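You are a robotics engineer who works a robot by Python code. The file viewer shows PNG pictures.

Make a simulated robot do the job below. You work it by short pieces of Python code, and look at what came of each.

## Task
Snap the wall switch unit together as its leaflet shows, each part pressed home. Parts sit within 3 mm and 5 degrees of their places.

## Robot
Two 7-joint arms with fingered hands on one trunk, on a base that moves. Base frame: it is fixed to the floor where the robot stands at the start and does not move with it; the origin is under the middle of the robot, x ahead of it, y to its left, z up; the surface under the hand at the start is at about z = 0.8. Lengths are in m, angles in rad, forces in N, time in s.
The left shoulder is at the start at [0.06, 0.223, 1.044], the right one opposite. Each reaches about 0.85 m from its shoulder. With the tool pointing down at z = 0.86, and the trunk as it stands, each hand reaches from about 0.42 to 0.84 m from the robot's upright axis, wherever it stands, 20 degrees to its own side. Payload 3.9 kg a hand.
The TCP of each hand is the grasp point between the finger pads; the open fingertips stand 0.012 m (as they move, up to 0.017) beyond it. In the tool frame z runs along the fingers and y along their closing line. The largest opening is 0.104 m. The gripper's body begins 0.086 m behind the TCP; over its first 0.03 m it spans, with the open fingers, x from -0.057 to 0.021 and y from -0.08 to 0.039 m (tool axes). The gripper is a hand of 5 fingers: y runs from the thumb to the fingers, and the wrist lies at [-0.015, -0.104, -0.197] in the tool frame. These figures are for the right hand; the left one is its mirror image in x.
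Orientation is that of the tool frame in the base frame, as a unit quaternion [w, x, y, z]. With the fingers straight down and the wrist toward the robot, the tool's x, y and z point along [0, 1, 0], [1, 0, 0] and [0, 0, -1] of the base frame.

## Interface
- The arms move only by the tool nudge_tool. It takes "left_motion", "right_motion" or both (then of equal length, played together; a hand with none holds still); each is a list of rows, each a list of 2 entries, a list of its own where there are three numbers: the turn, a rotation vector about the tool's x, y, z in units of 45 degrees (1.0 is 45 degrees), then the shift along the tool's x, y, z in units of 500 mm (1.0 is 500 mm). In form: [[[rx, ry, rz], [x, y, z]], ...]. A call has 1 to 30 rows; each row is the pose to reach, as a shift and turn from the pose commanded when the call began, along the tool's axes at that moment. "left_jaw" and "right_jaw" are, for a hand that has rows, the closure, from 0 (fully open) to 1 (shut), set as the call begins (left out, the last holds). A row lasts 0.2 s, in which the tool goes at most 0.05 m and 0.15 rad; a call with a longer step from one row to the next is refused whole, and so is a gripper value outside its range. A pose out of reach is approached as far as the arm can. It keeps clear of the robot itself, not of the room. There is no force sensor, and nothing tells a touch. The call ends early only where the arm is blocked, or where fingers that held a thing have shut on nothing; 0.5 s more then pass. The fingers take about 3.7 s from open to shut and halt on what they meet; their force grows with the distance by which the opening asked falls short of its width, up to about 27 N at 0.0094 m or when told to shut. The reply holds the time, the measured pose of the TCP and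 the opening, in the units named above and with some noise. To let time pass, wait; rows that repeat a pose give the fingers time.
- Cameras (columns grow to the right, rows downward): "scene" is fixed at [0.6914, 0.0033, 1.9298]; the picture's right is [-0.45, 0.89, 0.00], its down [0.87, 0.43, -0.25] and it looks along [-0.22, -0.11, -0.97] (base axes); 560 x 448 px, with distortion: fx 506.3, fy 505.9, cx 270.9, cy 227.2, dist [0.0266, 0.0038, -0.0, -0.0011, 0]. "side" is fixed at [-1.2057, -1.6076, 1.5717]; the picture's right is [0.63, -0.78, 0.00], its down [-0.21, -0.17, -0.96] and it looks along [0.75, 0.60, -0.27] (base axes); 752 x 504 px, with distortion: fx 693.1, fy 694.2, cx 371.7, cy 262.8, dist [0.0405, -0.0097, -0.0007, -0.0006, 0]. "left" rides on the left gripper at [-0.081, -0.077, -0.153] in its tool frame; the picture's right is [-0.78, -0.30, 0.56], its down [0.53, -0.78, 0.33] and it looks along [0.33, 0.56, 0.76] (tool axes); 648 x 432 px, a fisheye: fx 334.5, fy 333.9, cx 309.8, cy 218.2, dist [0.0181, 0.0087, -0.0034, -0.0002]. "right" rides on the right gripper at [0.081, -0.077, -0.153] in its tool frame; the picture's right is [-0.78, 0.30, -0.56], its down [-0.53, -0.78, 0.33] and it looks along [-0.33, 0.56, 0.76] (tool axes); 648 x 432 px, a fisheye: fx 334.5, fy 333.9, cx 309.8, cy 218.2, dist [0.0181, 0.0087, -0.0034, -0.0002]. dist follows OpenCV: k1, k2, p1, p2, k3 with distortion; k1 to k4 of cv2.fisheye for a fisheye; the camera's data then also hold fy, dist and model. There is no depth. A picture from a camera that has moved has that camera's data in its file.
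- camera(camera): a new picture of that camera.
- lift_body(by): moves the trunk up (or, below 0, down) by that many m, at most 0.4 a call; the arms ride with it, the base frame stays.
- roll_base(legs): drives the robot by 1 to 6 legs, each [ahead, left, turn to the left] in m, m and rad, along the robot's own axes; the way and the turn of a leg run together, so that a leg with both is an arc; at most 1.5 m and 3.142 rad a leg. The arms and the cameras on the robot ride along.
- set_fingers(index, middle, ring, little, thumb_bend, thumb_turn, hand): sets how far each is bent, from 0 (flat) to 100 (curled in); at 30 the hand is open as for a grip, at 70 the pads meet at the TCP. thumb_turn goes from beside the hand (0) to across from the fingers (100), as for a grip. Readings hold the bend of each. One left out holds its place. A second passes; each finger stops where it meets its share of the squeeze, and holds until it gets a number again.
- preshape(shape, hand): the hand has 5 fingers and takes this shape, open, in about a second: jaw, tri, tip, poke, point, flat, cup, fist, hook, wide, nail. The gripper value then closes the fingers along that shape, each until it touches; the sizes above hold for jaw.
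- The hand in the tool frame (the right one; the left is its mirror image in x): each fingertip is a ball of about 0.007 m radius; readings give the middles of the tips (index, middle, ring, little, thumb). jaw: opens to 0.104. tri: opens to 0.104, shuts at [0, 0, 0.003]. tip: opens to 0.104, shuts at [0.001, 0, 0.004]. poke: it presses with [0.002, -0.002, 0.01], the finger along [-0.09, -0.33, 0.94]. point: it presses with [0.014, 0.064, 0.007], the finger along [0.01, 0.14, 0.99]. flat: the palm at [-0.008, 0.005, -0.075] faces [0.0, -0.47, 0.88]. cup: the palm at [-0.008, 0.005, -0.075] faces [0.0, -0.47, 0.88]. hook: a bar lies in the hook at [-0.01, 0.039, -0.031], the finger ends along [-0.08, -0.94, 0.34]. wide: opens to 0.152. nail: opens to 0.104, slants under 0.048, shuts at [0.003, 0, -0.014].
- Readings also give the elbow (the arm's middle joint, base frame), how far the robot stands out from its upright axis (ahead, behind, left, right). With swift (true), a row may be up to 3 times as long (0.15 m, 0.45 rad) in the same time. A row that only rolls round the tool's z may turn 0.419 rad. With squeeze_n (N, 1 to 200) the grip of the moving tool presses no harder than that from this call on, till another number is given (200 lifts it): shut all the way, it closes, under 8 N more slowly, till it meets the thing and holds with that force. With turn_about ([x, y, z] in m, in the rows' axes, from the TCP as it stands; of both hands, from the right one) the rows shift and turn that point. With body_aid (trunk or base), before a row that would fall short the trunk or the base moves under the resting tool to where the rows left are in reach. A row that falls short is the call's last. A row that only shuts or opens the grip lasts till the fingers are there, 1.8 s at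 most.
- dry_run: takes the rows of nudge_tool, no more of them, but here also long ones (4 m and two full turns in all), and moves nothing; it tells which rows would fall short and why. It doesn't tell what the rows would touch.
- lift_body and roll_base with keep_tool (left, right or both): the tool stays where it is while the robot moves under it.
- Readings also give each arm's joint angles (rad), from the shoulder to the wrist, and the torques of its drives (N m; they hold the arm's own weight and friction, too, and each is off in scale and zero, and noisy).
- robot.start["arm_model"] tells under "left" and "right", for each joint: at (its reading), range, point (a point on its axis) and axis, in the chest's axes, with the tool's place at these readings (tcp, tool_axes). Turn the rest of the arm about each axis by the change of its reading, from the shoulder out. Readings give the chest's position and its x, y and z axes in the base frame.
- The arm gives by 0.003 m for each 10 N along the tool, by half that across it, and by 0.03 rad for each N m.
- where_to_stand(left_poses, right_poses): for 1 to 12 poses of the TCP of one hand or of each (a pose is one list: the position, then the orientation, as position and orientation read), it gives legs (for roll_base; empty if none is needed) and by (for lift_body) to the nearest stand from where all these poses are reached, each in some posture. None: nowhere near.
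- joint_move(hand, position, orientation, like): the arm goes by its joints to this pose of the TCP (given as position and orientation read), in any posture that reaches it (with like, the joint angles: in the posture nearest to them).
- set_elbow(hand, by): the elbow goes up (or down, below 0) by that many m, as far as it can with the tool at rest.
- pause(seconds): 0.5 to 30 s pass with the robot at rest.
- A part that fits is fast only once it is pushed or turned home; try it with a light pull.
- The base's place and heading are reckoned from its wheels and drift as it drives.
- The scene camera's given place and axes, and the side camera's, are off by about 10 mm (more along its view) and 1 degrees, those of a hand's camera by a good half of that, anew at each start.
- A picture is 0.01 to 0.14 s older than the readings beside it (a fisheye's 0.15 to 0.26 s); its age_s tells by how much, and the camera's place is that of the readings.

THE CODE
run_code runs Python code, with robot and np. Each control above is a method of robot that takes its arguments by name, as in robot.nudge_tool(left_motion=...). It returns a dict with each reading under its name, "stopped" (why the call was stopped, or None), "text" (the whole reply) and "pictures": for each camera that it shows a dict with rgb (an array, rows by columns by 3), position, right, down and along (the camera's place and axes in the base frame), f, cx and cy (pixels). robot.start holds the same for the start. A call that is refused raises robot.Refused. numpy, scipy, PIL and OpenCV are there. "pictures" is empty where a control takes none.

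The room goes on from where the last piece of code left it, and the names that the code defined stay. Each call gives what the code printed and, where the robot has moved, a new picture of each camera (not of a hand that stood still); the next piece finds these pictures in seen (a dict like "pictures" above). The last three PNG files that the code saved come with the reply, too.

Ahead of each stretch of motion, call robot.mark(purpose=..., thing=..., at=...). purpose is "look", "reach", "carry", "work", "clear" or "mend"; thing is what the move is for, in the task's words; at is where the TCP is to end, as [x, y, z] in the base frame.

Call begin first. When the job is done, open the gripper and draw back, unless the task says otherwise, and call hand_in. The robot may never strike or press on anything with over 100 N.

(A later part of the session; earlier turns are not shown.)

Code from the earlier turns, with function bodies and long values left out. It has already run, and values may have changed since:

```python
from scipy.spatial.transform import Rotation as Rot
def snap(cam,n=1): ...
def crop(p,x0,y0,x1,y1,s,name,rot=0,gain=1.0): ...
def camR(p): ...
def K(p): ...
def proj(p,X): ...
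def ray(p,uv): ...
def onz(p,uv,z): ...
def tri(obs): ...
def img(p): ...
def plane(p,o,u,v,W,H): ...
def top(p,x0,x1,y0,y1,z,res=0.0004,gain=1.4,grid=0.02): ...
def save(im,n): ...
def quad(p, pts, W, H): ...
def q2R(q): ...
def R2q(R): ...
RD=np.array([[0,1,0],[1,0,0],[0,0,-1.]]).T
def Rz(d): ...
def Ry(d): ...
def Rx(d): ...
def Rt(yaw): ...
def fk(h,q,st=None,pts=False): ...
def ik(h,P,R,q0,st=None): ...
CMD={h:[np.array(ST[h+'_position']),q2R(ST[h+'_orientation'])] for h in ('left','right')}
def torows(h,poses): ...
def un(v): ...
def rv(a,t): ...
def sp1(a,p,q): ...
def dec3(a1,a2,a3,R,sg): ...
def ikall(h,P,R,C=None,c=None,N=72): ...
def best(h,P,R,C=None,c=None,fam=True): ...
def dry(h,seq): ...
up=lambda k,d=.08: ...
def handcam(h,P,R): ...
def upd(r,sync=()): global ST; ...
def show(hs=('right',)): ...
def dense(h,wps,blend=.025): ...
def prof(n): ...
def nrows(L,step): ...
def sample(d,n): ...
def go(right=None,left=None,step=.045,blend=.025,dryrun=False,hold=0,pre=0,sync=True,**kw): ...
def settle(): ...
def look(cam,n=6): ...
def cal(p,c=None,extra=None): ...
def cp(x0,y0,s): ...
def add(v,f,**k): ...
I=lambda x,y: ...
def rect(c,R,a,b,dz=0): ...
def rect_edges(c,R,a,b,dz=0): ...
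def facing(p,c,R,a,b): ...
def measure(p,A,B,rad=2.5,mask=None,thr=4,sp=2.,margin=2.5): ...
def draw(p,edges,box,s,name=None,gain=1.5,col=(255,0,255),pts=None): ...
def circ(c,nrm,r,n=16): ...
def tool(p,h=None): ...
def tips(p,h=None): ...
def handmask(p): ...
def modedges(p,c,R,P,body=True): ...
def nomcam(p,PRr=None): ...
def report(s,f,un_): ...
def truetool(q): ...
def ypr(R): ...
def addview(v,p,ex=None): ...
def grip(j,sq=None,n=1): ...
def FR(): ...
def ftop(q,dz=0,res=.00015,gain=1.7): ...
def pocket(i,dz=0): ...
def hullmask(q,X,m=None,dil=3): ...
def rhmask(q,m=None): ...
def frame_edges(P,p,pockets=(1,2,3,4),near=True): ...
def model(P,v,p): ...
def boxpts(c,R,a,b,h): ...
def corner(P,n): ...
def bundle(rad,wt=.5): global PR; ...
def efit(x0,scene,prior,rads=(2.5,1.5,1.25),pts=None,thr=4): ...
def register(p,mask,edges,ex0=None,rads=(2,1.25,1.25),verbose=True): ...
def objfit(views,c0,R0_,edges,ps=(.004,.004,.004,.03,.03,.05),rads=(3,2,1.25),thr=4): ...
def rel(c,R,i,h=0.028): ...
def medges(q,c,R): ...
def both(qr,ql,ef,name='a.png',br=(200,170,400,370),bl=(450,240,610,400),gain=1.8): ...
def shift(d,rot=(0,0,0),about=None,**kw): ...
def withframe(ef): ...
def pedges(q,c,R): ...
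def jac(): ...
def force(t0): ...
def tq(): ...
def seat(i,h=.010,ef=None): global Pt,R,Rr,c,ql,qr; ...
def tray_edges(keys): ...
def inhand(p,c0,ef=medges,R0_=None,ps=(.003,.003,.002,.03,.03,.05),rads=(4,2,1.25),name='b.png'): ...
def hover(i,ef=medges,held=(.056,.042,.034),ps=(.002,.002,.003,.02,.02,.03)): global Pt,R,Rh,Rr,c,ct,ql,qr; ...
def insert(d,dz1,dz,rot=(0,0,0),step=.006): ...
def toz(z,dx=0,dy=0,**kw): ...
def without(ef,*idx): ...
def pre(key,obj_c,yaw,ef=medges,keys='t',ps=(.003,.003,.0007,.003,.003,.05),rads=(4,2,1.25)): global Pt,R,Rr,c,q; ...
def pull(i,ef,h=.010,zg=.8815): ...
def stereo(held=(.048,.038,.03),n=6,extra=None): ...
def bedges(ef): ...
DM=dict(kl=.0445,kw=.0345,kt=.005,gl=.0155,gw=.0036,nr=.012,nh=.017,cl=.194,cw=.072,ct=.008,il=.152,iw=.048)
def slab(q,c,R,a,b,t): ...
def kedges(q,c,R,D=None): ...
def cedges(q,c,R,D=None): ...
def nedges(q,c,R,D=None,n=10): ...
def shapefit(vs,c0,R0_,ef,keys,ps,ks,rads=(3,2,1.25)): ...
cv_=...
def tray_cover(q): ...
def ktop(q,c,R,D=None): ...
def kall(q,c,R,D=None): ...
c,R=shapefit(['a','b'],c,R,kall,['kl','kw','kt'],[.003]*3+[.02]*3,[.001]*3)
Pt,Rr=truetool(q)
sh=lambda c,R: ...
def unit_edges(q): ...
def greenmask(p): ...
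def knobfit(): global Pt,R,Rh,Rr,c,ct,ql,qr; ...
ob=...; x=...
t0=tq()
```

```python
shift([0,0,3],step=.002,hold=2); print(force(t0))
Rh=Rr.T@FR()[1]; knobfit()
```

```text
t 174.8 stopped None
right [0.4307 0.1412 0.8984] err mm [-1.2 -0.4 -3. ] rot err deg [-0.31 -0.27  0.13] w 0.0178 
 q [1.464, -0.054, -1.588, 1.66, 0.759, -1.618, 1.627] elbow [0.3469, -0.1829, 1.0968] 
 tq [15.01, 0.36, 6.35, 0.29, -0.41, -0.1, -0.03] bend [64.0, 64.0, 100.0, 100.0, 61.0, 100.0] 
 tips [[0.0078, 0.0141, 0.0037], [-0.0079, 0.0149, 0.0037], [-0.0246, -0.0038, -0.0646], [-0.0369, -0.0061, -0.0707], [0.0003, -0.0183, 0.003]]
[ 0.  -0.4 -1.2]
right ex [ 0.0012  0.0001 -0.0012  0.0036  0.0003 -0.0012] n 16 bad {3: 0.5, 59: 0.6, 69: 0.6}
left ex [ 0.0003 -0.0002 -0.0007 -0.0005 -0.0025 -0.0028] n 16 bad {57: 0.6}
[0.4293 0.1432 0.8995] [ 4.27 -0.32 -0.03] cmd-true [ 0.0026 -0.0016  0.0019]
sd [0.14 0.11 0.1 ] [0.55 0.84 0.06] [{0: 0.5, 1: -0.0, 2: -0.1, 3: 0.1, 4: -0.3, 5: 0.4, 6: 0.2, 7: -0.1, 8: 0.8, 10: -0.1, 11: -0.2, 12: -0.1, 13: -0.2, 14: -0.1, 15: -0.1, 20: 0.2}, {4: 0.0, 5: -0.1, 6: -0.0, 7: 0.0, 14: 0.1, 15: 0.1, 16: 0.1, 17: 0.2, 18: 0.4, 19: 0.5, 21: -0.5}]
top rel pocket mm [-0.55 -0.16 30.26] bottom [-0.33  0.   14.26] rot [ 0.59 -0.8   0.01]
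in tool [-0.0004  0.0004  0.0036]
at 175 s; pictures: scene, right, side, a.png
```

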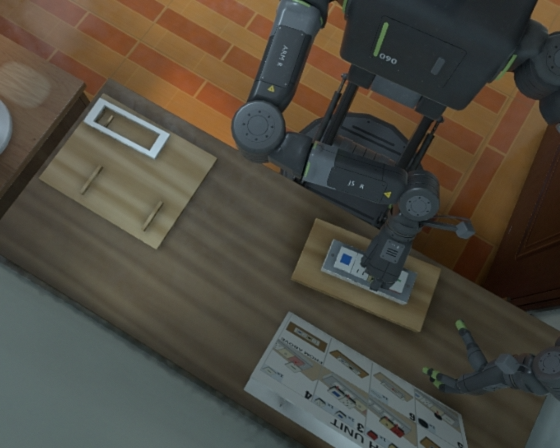

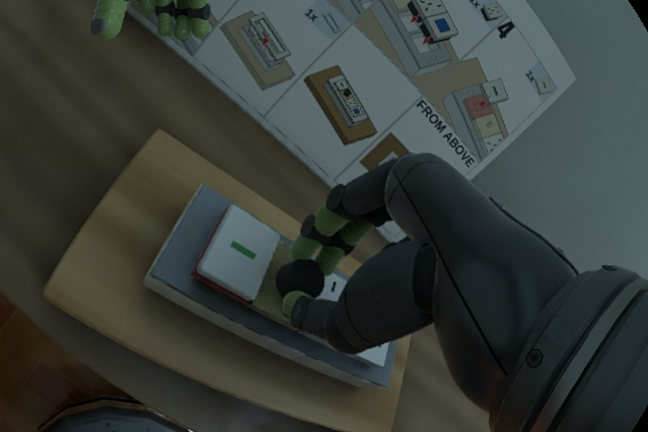

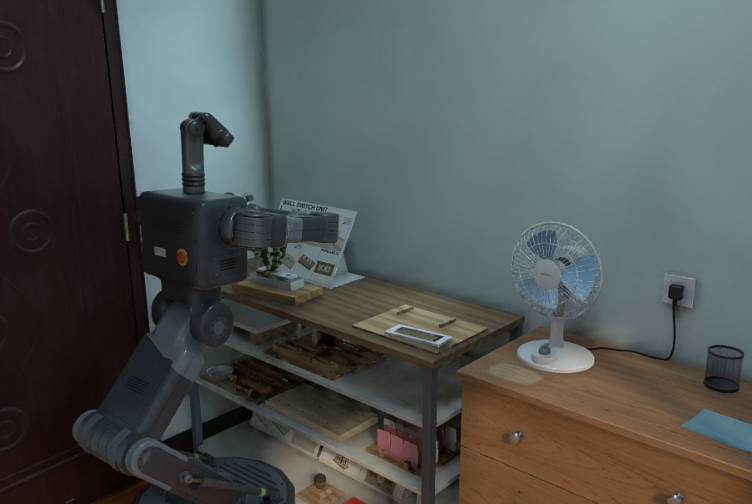

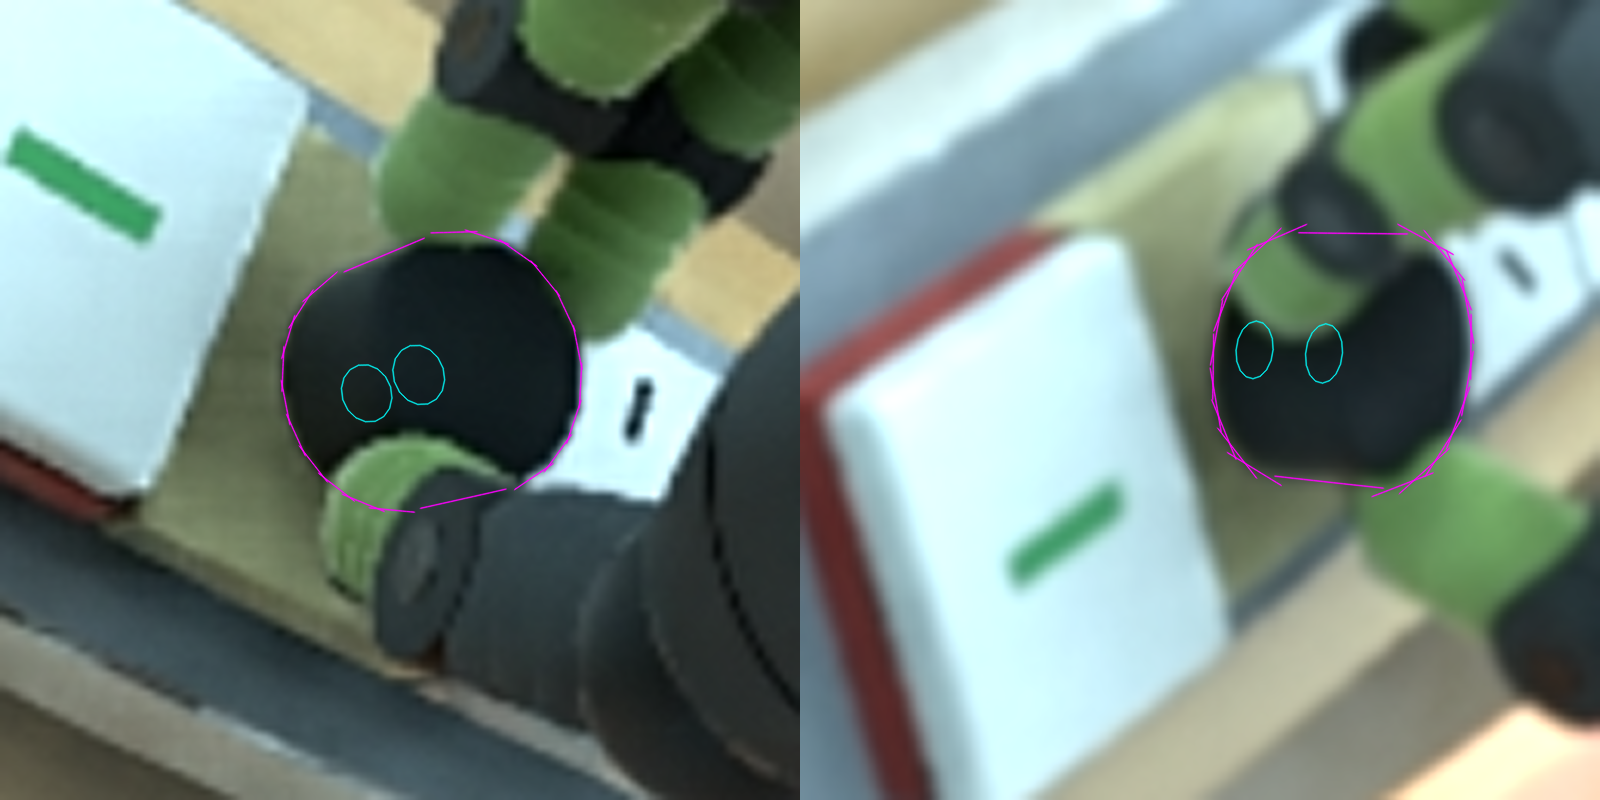

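```python
robot.mark(purpose='work',thing='knob',at=pocket(2,.028).tolist())
shift([.4,0,9],step=.004); settle(); t0=tq()
Rh=Rr.T@FR()[1]; knobfit()
```

```text
t 176.0 stopped None
right [0.4306 0.1417 0.9068] err mm [-1.7  0.1 -3.6] rot err deg [-0.31 -0.27  0.05] w 0.0179 
 q [1.489, -0.056, -1.587, 1.66, 0.784, -1.618, 1.628] elbow [0.3489, -0.1847, 1.1092] 
 tq [14.34, -1.21, 6.37, 0.31, -0.55, 0.02, 0.02] bend [64.0, 64.0, 100.0, 100.0, 61.0, 100.0] 
 tips [[0.0078, 0.0141, 0.0037], [-0.0079, 0.0149, 0.0037], [-0.0246, -0.0038, -0.0646], [-0.0369, -0.0061, -0.0707], [0.0003, -0.0183, 0.003]]
right ex [-0.0009 -0.0001 -0.0015  0.0039  0.0007 -0.0042] n 17 bad {3: 0.5, 5: -0.5, 59: 0.5, 69: 0.6}
left ex [ 0.0003 -0.0002 -0.0004 -0.0004 -0.0029 -0.0022] n 17 bad {57: 0.8}
[0.4302 0.1435 0.9077] [ 4.24 -0.24 -0.03] cmd-true [ 0.0021 -0.0019  0.0027]
sd [0.15 0.12 0.1 ] [0.57 0.83 0.06] [{0: 0.3, 1: 0.1, 2: 0.6, 3: -0.2, 4: -0.6, 5: -0.2, 6: 0.3, 7: -0.5, 8: 0.5, 9: 1.0, 10: -0.2, 11: 0.1, 12: -0.2, 13: -0.1, 14: -0.2, 15: -0.3, 20: 0.1}, {4: -0.3, 5: 0.0, 6: -0.0, 7: 0.0, 14: -0.1, 15: 0.0, 16: 0.0, 17: 0.2, 18: 0.3, 19: 0.3, 21: -0.3}]
top rel pocket mm [ 0.08 -0.73 38.48] bottom [ 0.34 -0.95 22.48] rot [-0.79 -0.93 -0.03]
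in tool [-0.0011  0.0001  0.0035]
at 176 s; pictures: scene, right, side, a.png
```

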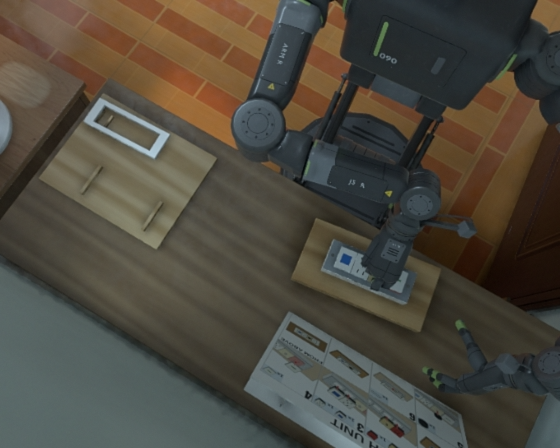

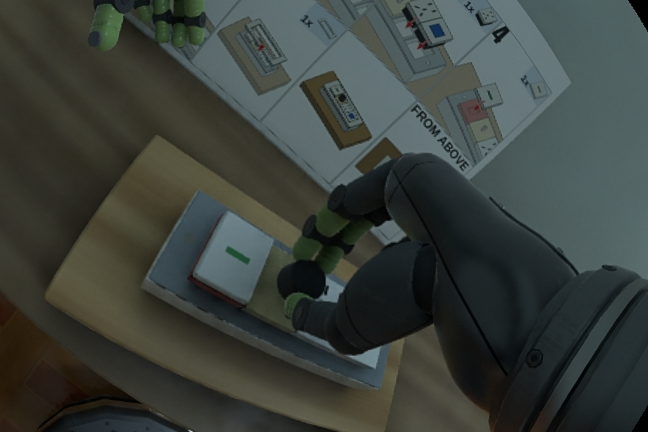

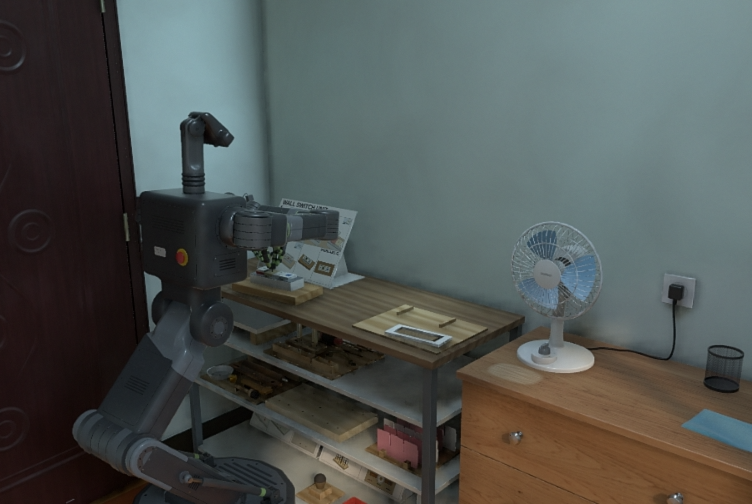

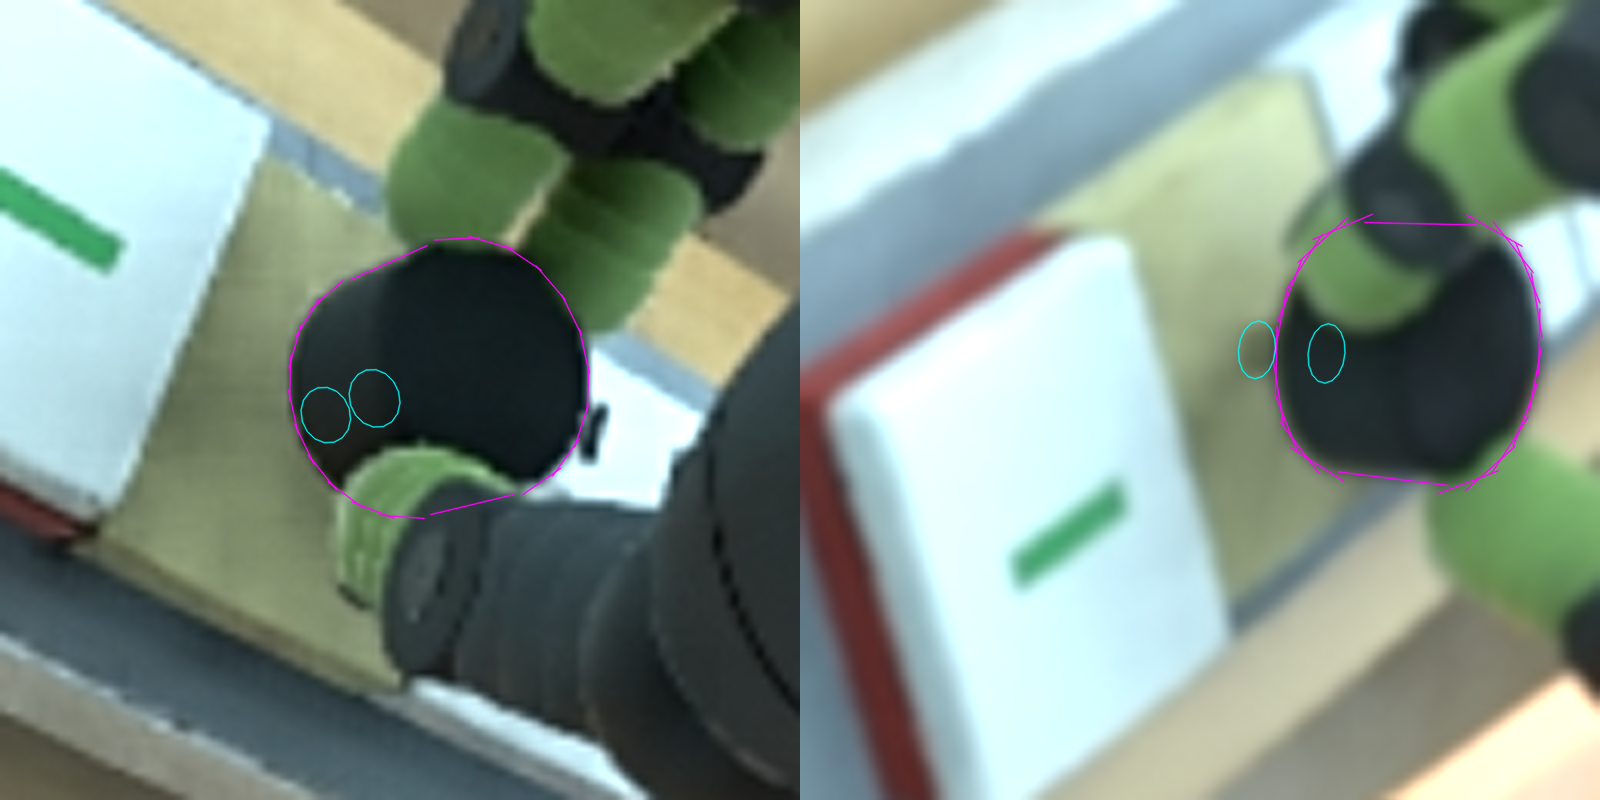

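```python
insert([-.2,.75],-1,-12,step=.003); print(force(t0))
Rh=Rr.T@FR()[1]; knobfit()
assert (c-pocket(2))[2]<.030
shift([0,0,-14],step=.003,right_jaw=1,squeeze_n=22); settle(); print(force(t0))
Rh=Rr.T@FR()[1]; ct=Rr.T@(pocket(2,.025)-(Pt-[0,0,.003])); knobfit()
```

```text
t 178.2 stopped None
right [0.4307 0.143  0.8953] err mm [-1.3  0.7 -3.1] rot err deg [-0.32 -0.11  0.05] w 0.0191 
 q [1.468, -0.058, -1.602, 1.649, 0.763, -1.604, 1.634] elbow [0.3479, -0.1867, 1.1001] 
 tq [14.47, -1.3, 6.12, 0.33, -0.64, 0.03, 0.01] bend [65.0, 66.0, 100.0, 100.0, 61.0, 100.0] 
 tips [[0.0091, 0.0141, 0.0041], [-0.0087, 0.0141, 0.0024], [-0.0246, -0.0038, -0.0646], [-0.0369, -0.0061, -0.0707], [-0.0005, -0.0188, 0.0027]]
[ 0.4  0.2 -0.7]
right ex [-0.0003 -0.0007 -0.0023  0.0039 -0.0003 -0.0033] n 16 bad {3: 0.5, 59: 0.7, 69: 0.6}
left ex [ 0.0001 -0.0001 -0.0004 -0.0001 -0.002  -0.0028] n 17 bad {57: 0.6}
[0.4302 0.1439 0.8969] [ 4.25 -0.26 -0.06] cmd-true [ 0.0018 -0.0016  0.0016]
sd [0.16 0.12 0.13] [0.61 0.85 0.06] [{0: 0.2, 1: 0.0, 2: -0.1, 3: -0.3, 4: -0.5, 5: 0.1, 6: 0.1, 7: -0.0, 8: 0.1, 10: -0.2, 11: 0.1, 12: -0.5, 13: -0.1, 14: -0.4, 15: -0.3, 20: 0.4}, {4: 0.0, 5: 0.1, 6: -0.4, 7: 0.1, 16: -0.1, 17: 0.0, 18: 0.2, 19: 0.2}]
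top rel pocket mm [-0.07 -0.11 28.05] bottom [ 0.16 -0.29 12.06] rot [-0.66 -0.8   0.01]
in tool [-0.001  -0.0001  0.0031]
t 180.0 stopped None
right [0.4294 0.1424 0.8921] err mm [-2.6  0.1  7.7] rot err deg [-0.06 -0.5  -0.03] w 0.0174 
 q [1.454, -0.058, -1.609, 1.644, 0.744, -1.592, 1.635] elbow [0.3474, -0.1857, 1.0974] 
 tq [7.98, 0.76, 1.26, -0.14, 0.49, 0.14, -0.04] bend [66.0, 66.0, 100.0, 100.0, 62.0, 100.0] 
 tips [[0.0089, 0.0129, 0.0024], [-0.0091, 0.0126, 0.0031], [-0.0246, -0.0038, -0.0646], [-0.0369, -0.0061, -0.0707], [-0.0013, -0.0181, 0.0021]]
[  1.7   1.3 -15.6]
right ex [-0.0008 -0.0006 -0.0011  0.0041 -0.0006 -0.0035] n 16 bad {3: 0.7, 59: 0.5, 69: 0.5}
left ex [ 0.0007  0.0005  0.0007 -0.0011 -0.0034 -0.0029] n 17 bad {57: 0.6}
[0.4301 0.1443 0.8915] [ 4.27 -0.67  0.33] cmd-true [ 0.0019 -0.002  -0.0071]
sd [0.17 0.13 0.15] [0.68 0.85 0.06] [{0: 0.1, 1: -0.2, 2: -0.4, 3: -0.1, 4: -0.6, 5: -0.4, 6: -0.2, 7: -0.3, 8: -0.1, 9: 0.2, 10: 0.0, 11: -0.3, 12: -0.4, 13: 0.1, 14: -0.3, 15: -0.3, 20: 0.6}, {4: -0.2, 5: 0.5, 6: 0.4, 16: -1.1, 17: -1.0, 18: -0.7, 19: 0.1, 21: -0.1}]
top rel pocket mm [-0.12 -0.05 25.45] bottom [ 0.26 -0.08  9.45] rot [-0.12 -1.36  0.03]
in tool [-0.0013 -0.0001  0.0004]
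at 181 s; pictures: scene, right, side, a.png
```

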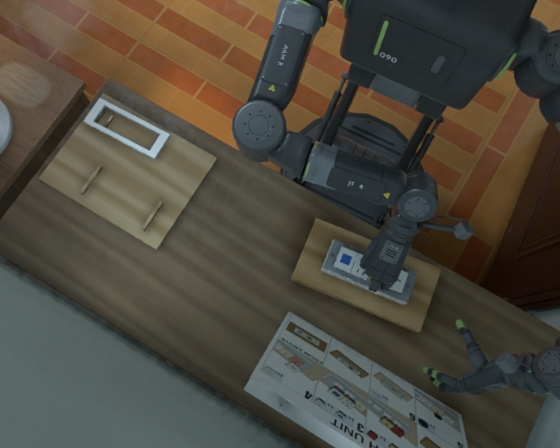

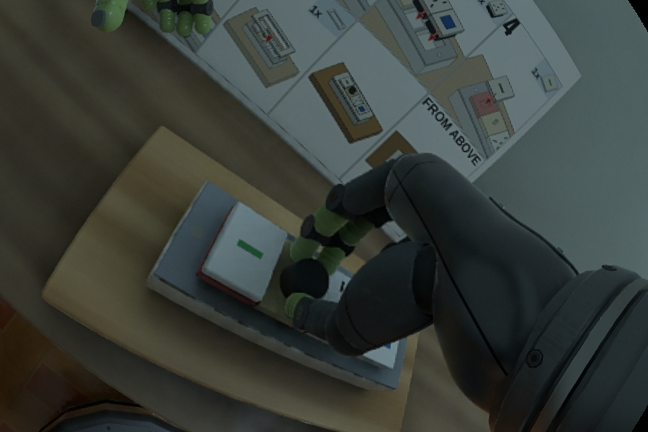

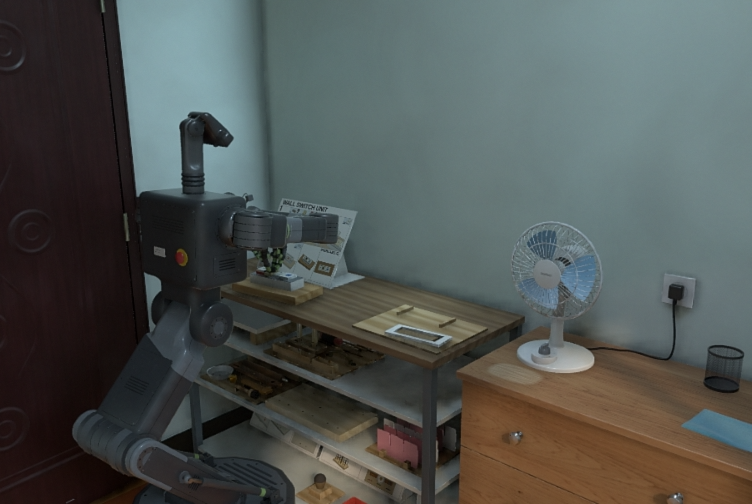

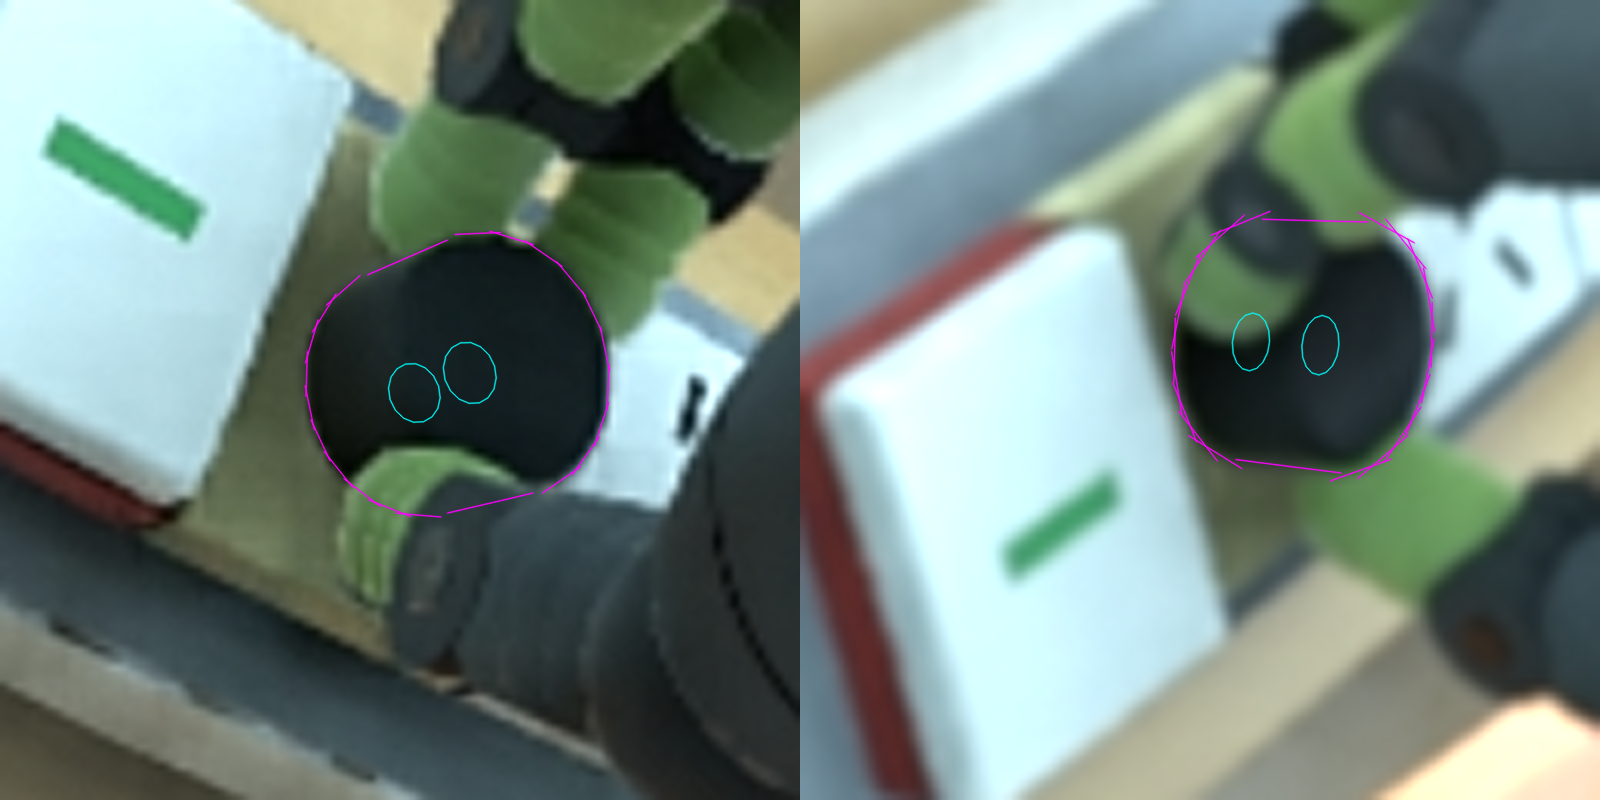

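```python
shift([0,0,-5],step=.003,hold=1); print(force(t0))
Rh=Rr.T@FR()[1]; knobfit()
```

```text
t 181.2 stopped None
right [0.4306 0.1432 0.8908] err mm [-1.4  0.9 11.4] rot err deg [ 0.12 -0.82  0.13] w 0.0179 
 q [1.45, -0.058, -1.611, 1.644, 0.737, -1.59, 1.639] elbow [0.3447, -0.1857, 1.0982] 
 tq [5.26, 0.07, -0.87, -0.75, 1.09, 0.05, -0.09] bend [66.0, 67.0, 100.0, 100.0, 62.0, 100.0] 
 tips [[0.0089, 0.0129, 0.0024], [-0.0103, 0.0125, 0.003], [-0.0246, -0.0038, -0.0646], [-0.0369, -0.0061, -0.0707], [-0.0013, -0.0181, 0.0021]]
[  2.5   1.5 -22. ]
right ex [ 0.0008 -0.0006 -0.0019  0.003   0.0008 -0.0037] n 16 bad {3: 0.6, 59: 0.6, 69: 0.6}
left ex [-0.0003 -0.0004 -0.0009 -0.0016 -0.002  -0.0017] n 17 bad {29: -0.5, 57: 0.6}
[0.4302 0.1445 0.8908] [ 4.21 -0.85  0.36] cmd-true [ 0.0018 -0.0022 -0.0114]
sd [0.17 0.13 0.16] [0.69 0.85 0.06] [{0: 0.0, 1: -0.1, 2: -0.3, 3: -0.6, 4: -0.3, 5: -0.4, 6: -0.1, 7: -0.3, 8: -0.1, 9: 0.3, 10: -0.0, 11: -0.3, 12: -0.1, 13: -0.3, 14: -0.5, 15: -0.2, 20: 0.7}, {4: -0.2, 5: 0.3, 6: 0.4, 16: -1.2, 17: -1.2, 19: 0.1}]
top rel pocket mm [-0.2   0.13 25.62] bottom [0.17 0.18 9.63] rot [ 0.17 -1.32 -0.06]
in tool [-0.0013 -0.0002 -0.0005]
at 181 s; pictures: scene, side, a.png
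```

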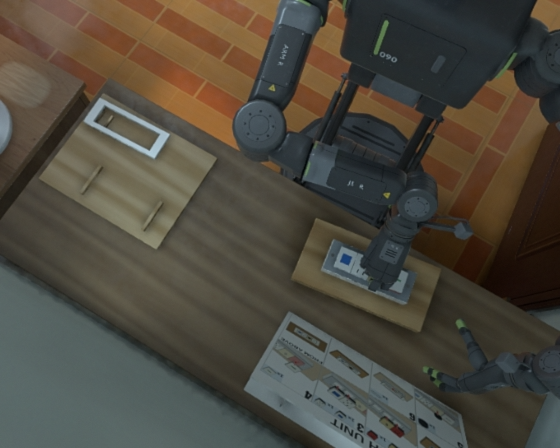

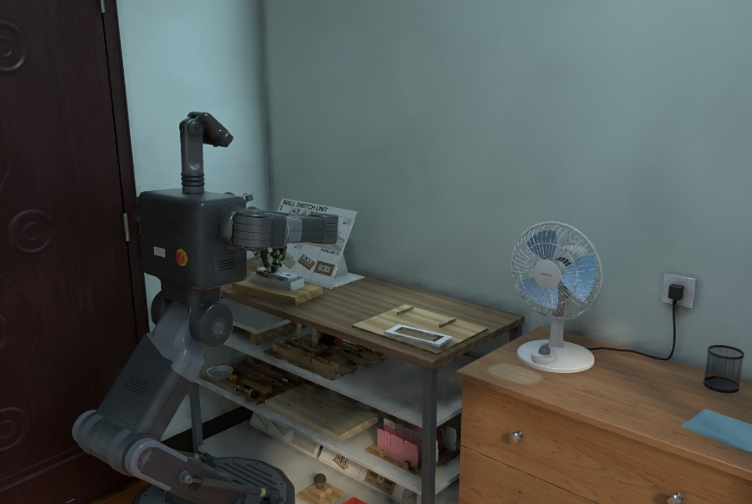

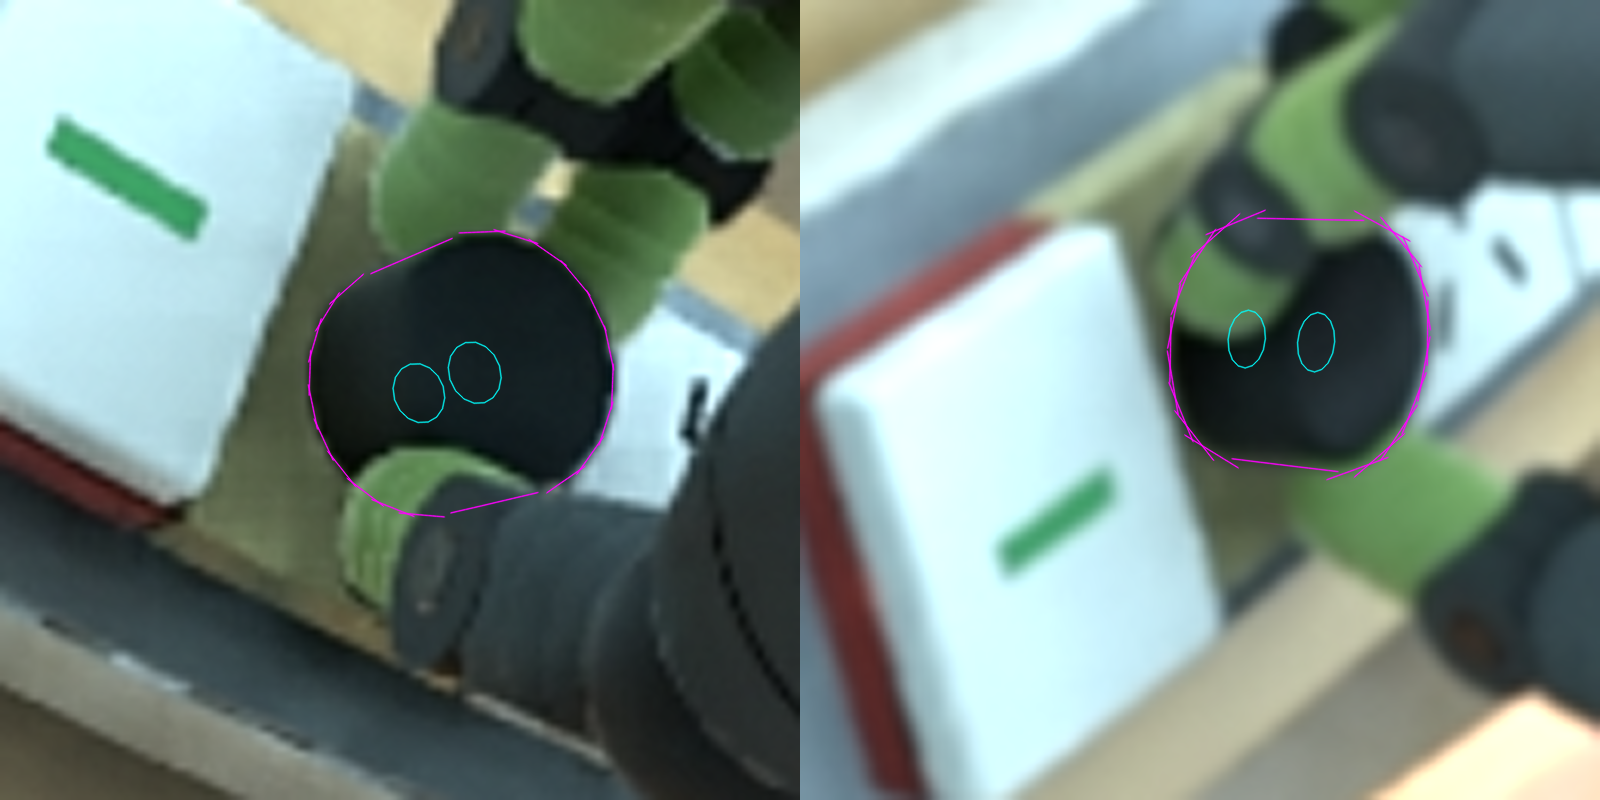

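```python
robot.mark(purpose='work',thing='knob',at=[0.432,0.1423,0.893])
toz(.8925,step=.005)
grip(.63,200,n=2)
settle(); knobfit()
```

```text
t 182.2 stopped None
right [0.4303 0.1433 0.8901] err mm [-1.7  1.  -2.4] rot err deg [-0.39 -0.35  0.21] w 0.0171 
 q [1.454, -0.058, -1.604, 1.648, 0.747, -1.6, 1.632] elbow [0.3474, -0.1858, 1.0954] 
 tq [13.83, -0.36, 5.03, -0.27, -0.34, -0.08, -0.01] bend [66.0, 66.0, 100.0, 100.0, 62.0, 100.0] 
 tips [[0.0089, 0.0129, 0.0024], [-0.0103, 0.0125, 0.003], [-0.0246, -0.0038, -0.0646], [-0.0369, -0.0061, -0.0707], [-0.0013, -0.0181, 0.0021]]
t 183.9 stopped None
right [0.4304 0.1429 0.8894] err mm [-1.6  0.6 -3.1] rot err deg [-0.47 -0.27  0.13] w 0.039 
 q [1.452, -0.056, -1.606, 1.648, 0.747, -1.6, 1.632] elbow [0.3467, -0.185, 1.0956] 
 tq [14.88, -1.18, 6.31, 0.59, -0.61, 0.0, 0.03] bend [56.0, 56.0, 96.0, 97.0, 55.0, 100.0] 
 tips [[0.0092, 0.0255, 0.0042], [-0.0089, 0.0263, 0.0034], [-0.0244, -0.007, -0.0562], [-0.0362, -0.0082, -0.0615], [0.0012, -0.027, 0.0034]]
right ex [-0.0003 -0.001  -0.0013  0.0037 -0.001  -0.0028] n 16 bad {3: 0.5, 59: 0.7, 69: 0.6}
left ex [ 0.0005  0.      0.0006 -0.0022 -0.0014 -0.0022] n 17 bad {57: 0.5}
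[0.4302 0.1438 0.8903] [ 4.27 -0.33 -0.05] cmd-true [ 0.0018 -0.0015  0.0022]
sd [0.11 0.1  0.08] [0.61 0.67 0.06] [{0: 0.0, 1: -0.2, 2: -0.2, 3: -0.8, 4: -0.4, 5: -0.4, 9: -0.1, 10: -0.2, 11: -0.2, 12: -0.2, 13: 0.0, 14: -0.3, 15: -0.1, 16: -0.2, 17: -0.1, 20: 0.2, 21: -0.1}, {1: 0.3, 2: 0.2, 3: -0.1, 4: -0.2, 5: 0.2, 6: 0.3, 7: 0.1, 8: 0.2, 9: 0.4, 12: 0.1, 13: 0.1, 14: 0.2, 16: -1.0, 17: -1.1, 18: 0.2, 19: 0.3, 20: 0.0, 21: -0.6}]
top rel pocket mm [-0.36  0.03 25.49] bottom [0.14 0.04 9.49] rot [ 0.04 -1.79 -0.01]
in tool [-0.0007 -0.0004 -0.0009]
at 184 s; pictures: scene, right, side, a.png
```

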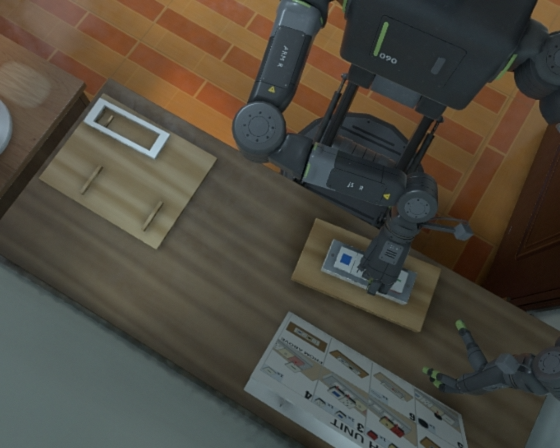

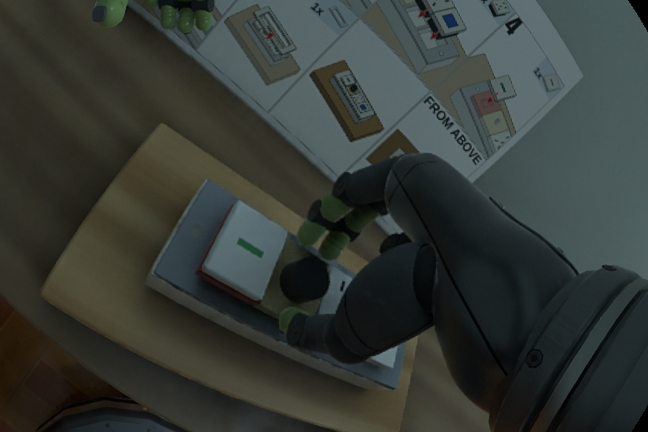

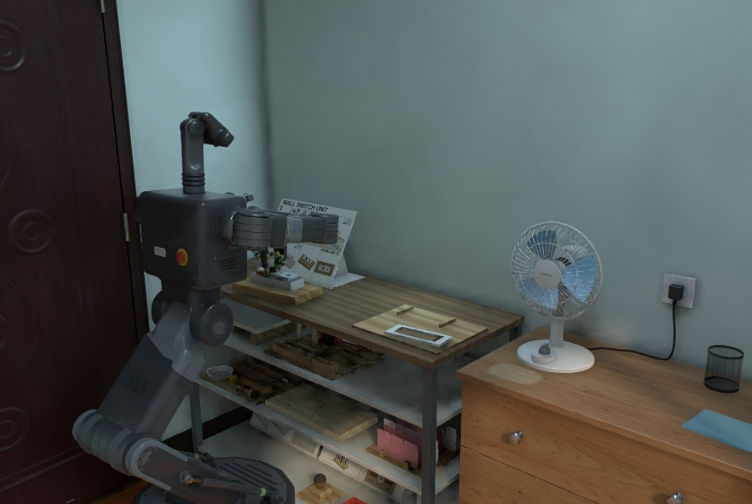

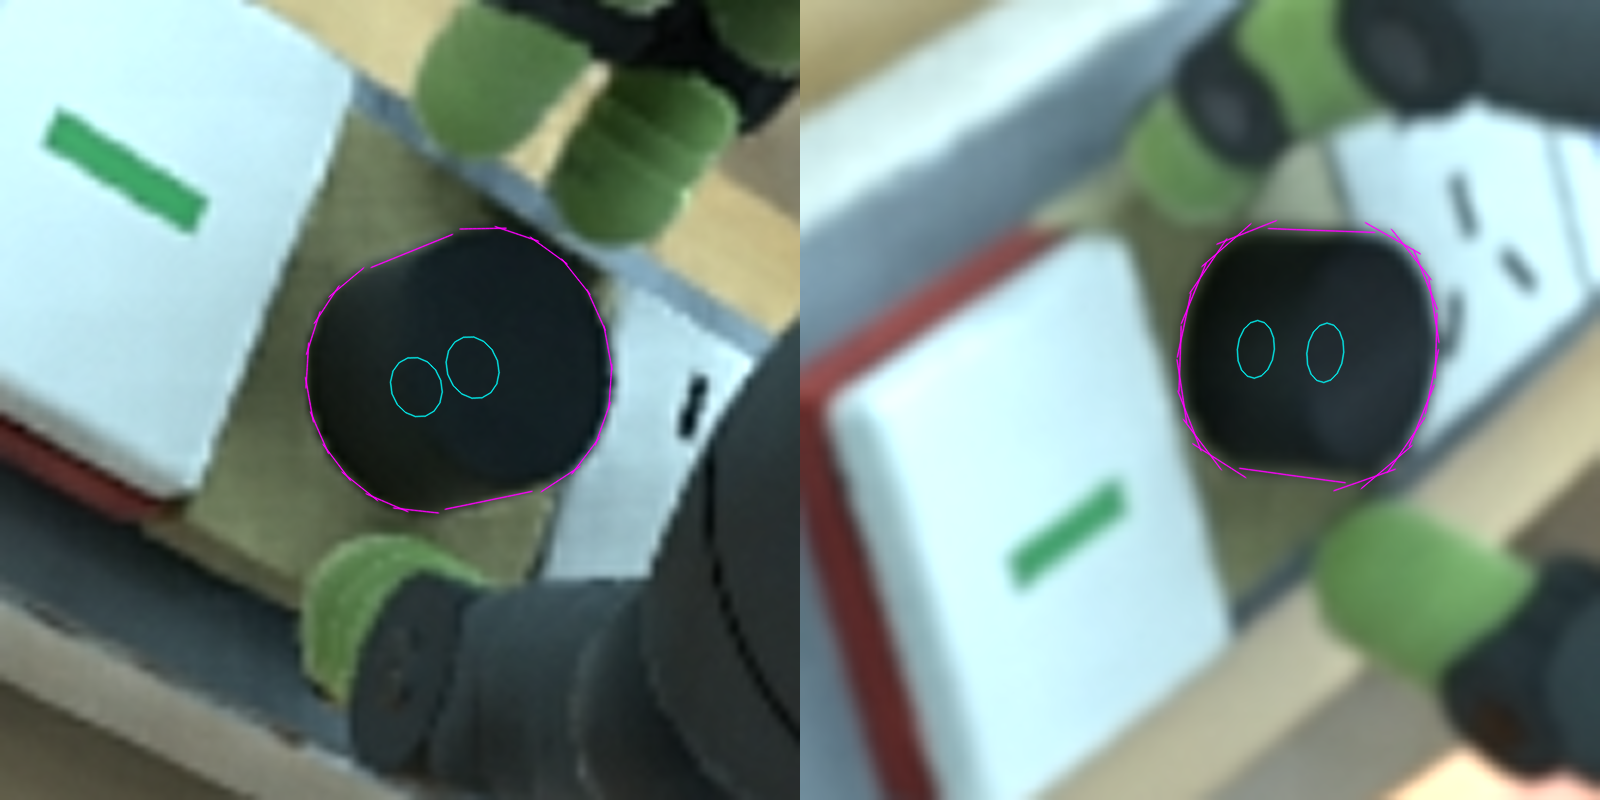

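```python
robot.mark(purpose='work',thing='knob',at=[0.432,0.1423,0.897])
grip(1,1.5,n=4)
t0=tq()
shift([0,0,4],step=.002)
print(force(t0))
settle(); knobfit()
```

```text
t 186.4 stopped None
right [0.4302 0.1429 0.8894] err mm [-1.8  0.6 -3.1] rot err deg [-0.4  -0.03  0.13] w 0.0189 
 q [1.452, -0.056, -1.606, 1.648, 0.747, -1.6, 1.632] elbow [0.3467, -0.185, 1.0956] 
 tq [14.45, -0.77, 6.13, 0.44, -0.64, 0.0, 0.02] bend [63.0, 64.0, 96.0, 98.0, 62.0, 100.0] 
 tips [[0.0088, 0.0162, 0.0041], [-0.0076, 0.0149, 0.004], [-0.0244, -0.0063, -0.0582], [-0.0351, -0.0073, -0.0639], [0.0005, -0.0204, 0.0029]]
t 187.7 stopped None
right [0.4311 0.1426 0.8925] err mm [-0.9  0.3 -4. ] rot err deg [-0.4  -0.03  0.13] w 0.0189 
 q [1.456, -0.056, -1.6, 1.649, 0.75, -1.604, 1.628] elbow [0.3465, -0.1831, 1.0961] 
 tq [15.98, -0.19, 6.93, 0.67, -0.82, 0.04, 0.01] bend [63.0, 64.0, 96.0, 98.0, 62.0, 100.0] 
 tips [[0.0088, 0.0162, 0.0041], [-0.008, 0.016, 0.0042], [-0.0244, -0.0063, -0.0582], [-0.0351, -0.0073, -0.0639], [0.0005, -0.0204, 0.0029]]
[-0.3 -0.1  2.6]
right ex [-0.0007 -0.0001 -0.0006  0.0036 -0.0012 -0.0023] n 16 bad {3: 0.6, 58: 0.6, 59: 0.7, 69: 0.5}
left ex [ 0.0005  0.      0.0007 -0.0024 -0.0014 -0.0019] n 17 bad {57: 0.6}
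[0.4305 0.144  0.8934] [ 4.31 -0.27 -0.05] cmd-true [ 0.0015 -0.0017  0.0031]
sd [0.16 0.13 0.15] [0.71 0.82 0.06] [{1: -0.1, 2: -0.4, 3: -0.5, 4: -0.6, 5: -0.2, 6: -0.4, 9: 0.1, 10: 0.1, 11: -0.3, 12: -0.2, 13: -0.4, 14: -0.4, 15: -0.0, 20: 0.6}, {4: -0.3, 5: 0.3, 6: 0.3, 7: 0.1, 8: 0.4, 16: -1.1, 17: -1.0, 18: -0.4, 19: 0.1, 21: -0.1}]
top rel pocket mm [-0.29 -0.04 25.48] bottom [0.32 0.07 9.49] rot [ 0.39 -2.19  0.03]
in tool [-0.001  -0.0006  0.0022]
at 188 s; pictures: scene, right, side, a.png
```

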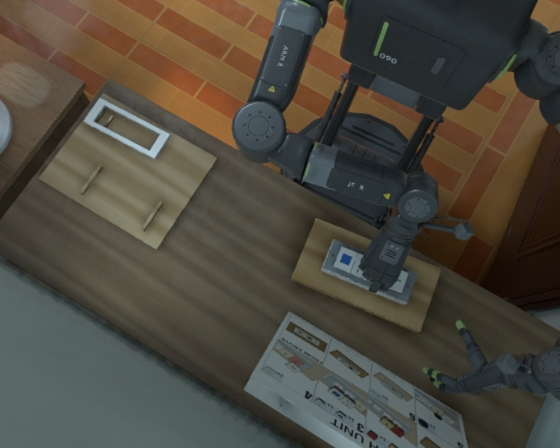

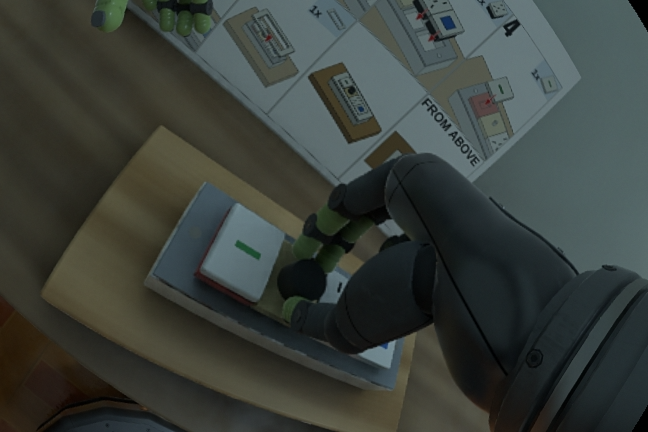

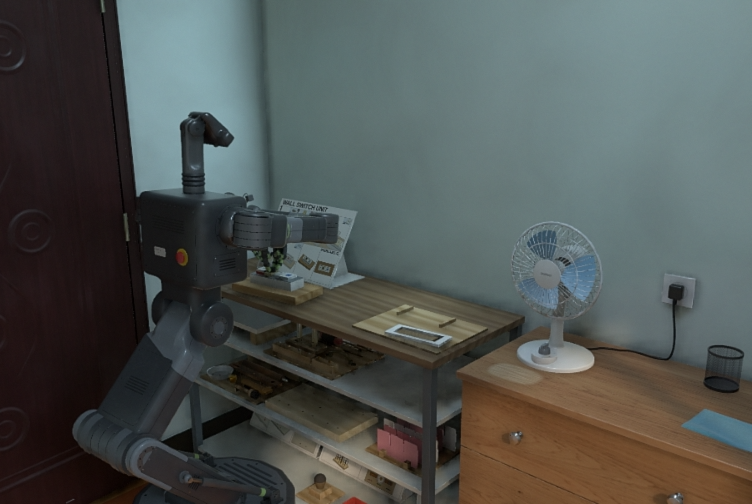

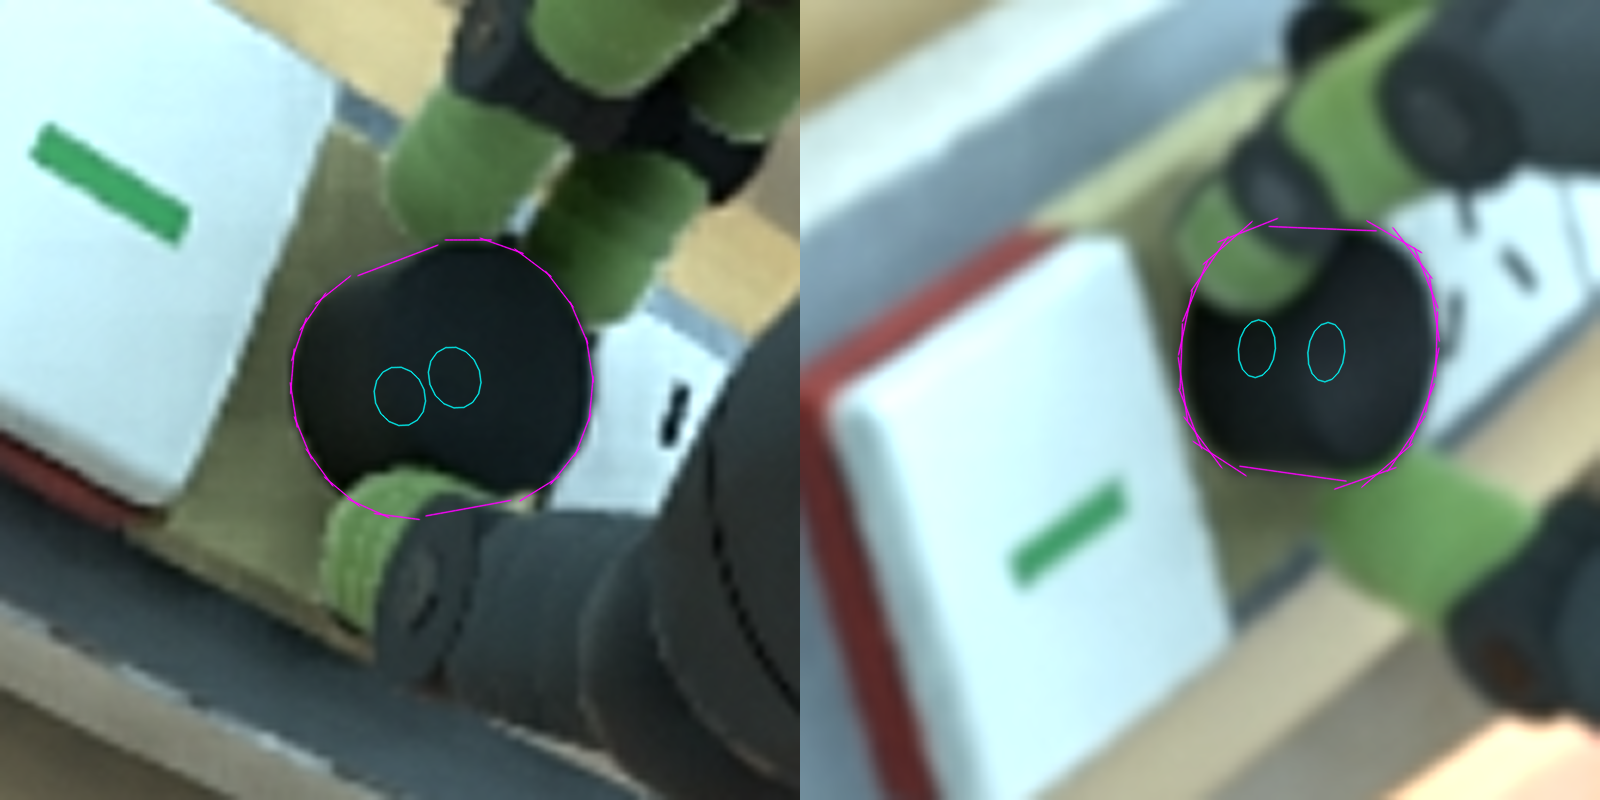

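```python
cc,Rc=cv_
print(cc,Rot.from_matrix(Rc).as_euler('ZYX',degrees=True),DM)
Rg=Rc@RD
P0=CMD['right'][0]
wps=[(P0+[0,0,.035],CMD['right'][1]),([.485,-.08,.935],2),([.46,-.36,.92],0),(cc+[.001,-.001,.055],Rg),(cc+[.001,-.001,.032],Rg)]
print(dry('right',wps))
PS=go(right=wps,step=.042,blend=.025,sync=False,dryrun=True,pre=1)
print(len(PS['right']))
```

```text
[ 0.3692 -0.5296  0.8211] [-1.0733 -1.6415 -1.9769] {'kl': np.float64(0.046341280499550844), 'kw': np.float64(0.03572027136300765), 'kt': np.float64(0.00726632567553944), 'gl': np.float64(0.01594953412305365), 'gw': np.float64(0.0039807065903557735), 'nr': 0.0125, 'nh': 0.015, 'cl': np.float64(0.19396792439588148), 'cw': np.float64(0.07132474625163969), 'ct': np.float64(0.008050343618498925), 'il': np.float64(0.15276755364674646), 'iw': np.float64(0.0486956647549431)}
every row is in reach
22 every row is in reach
right fingertips at the last pose, as now bent (base frame): [[0.386, -0.523, 0.85], [0.385, -0.539, 0.851], [0.361, -0.553, 0.913], [0.359, -0.564, 0.919], [0.349, -0.53, 0.85]]
23
at 188 s; pictures: scene, side
```

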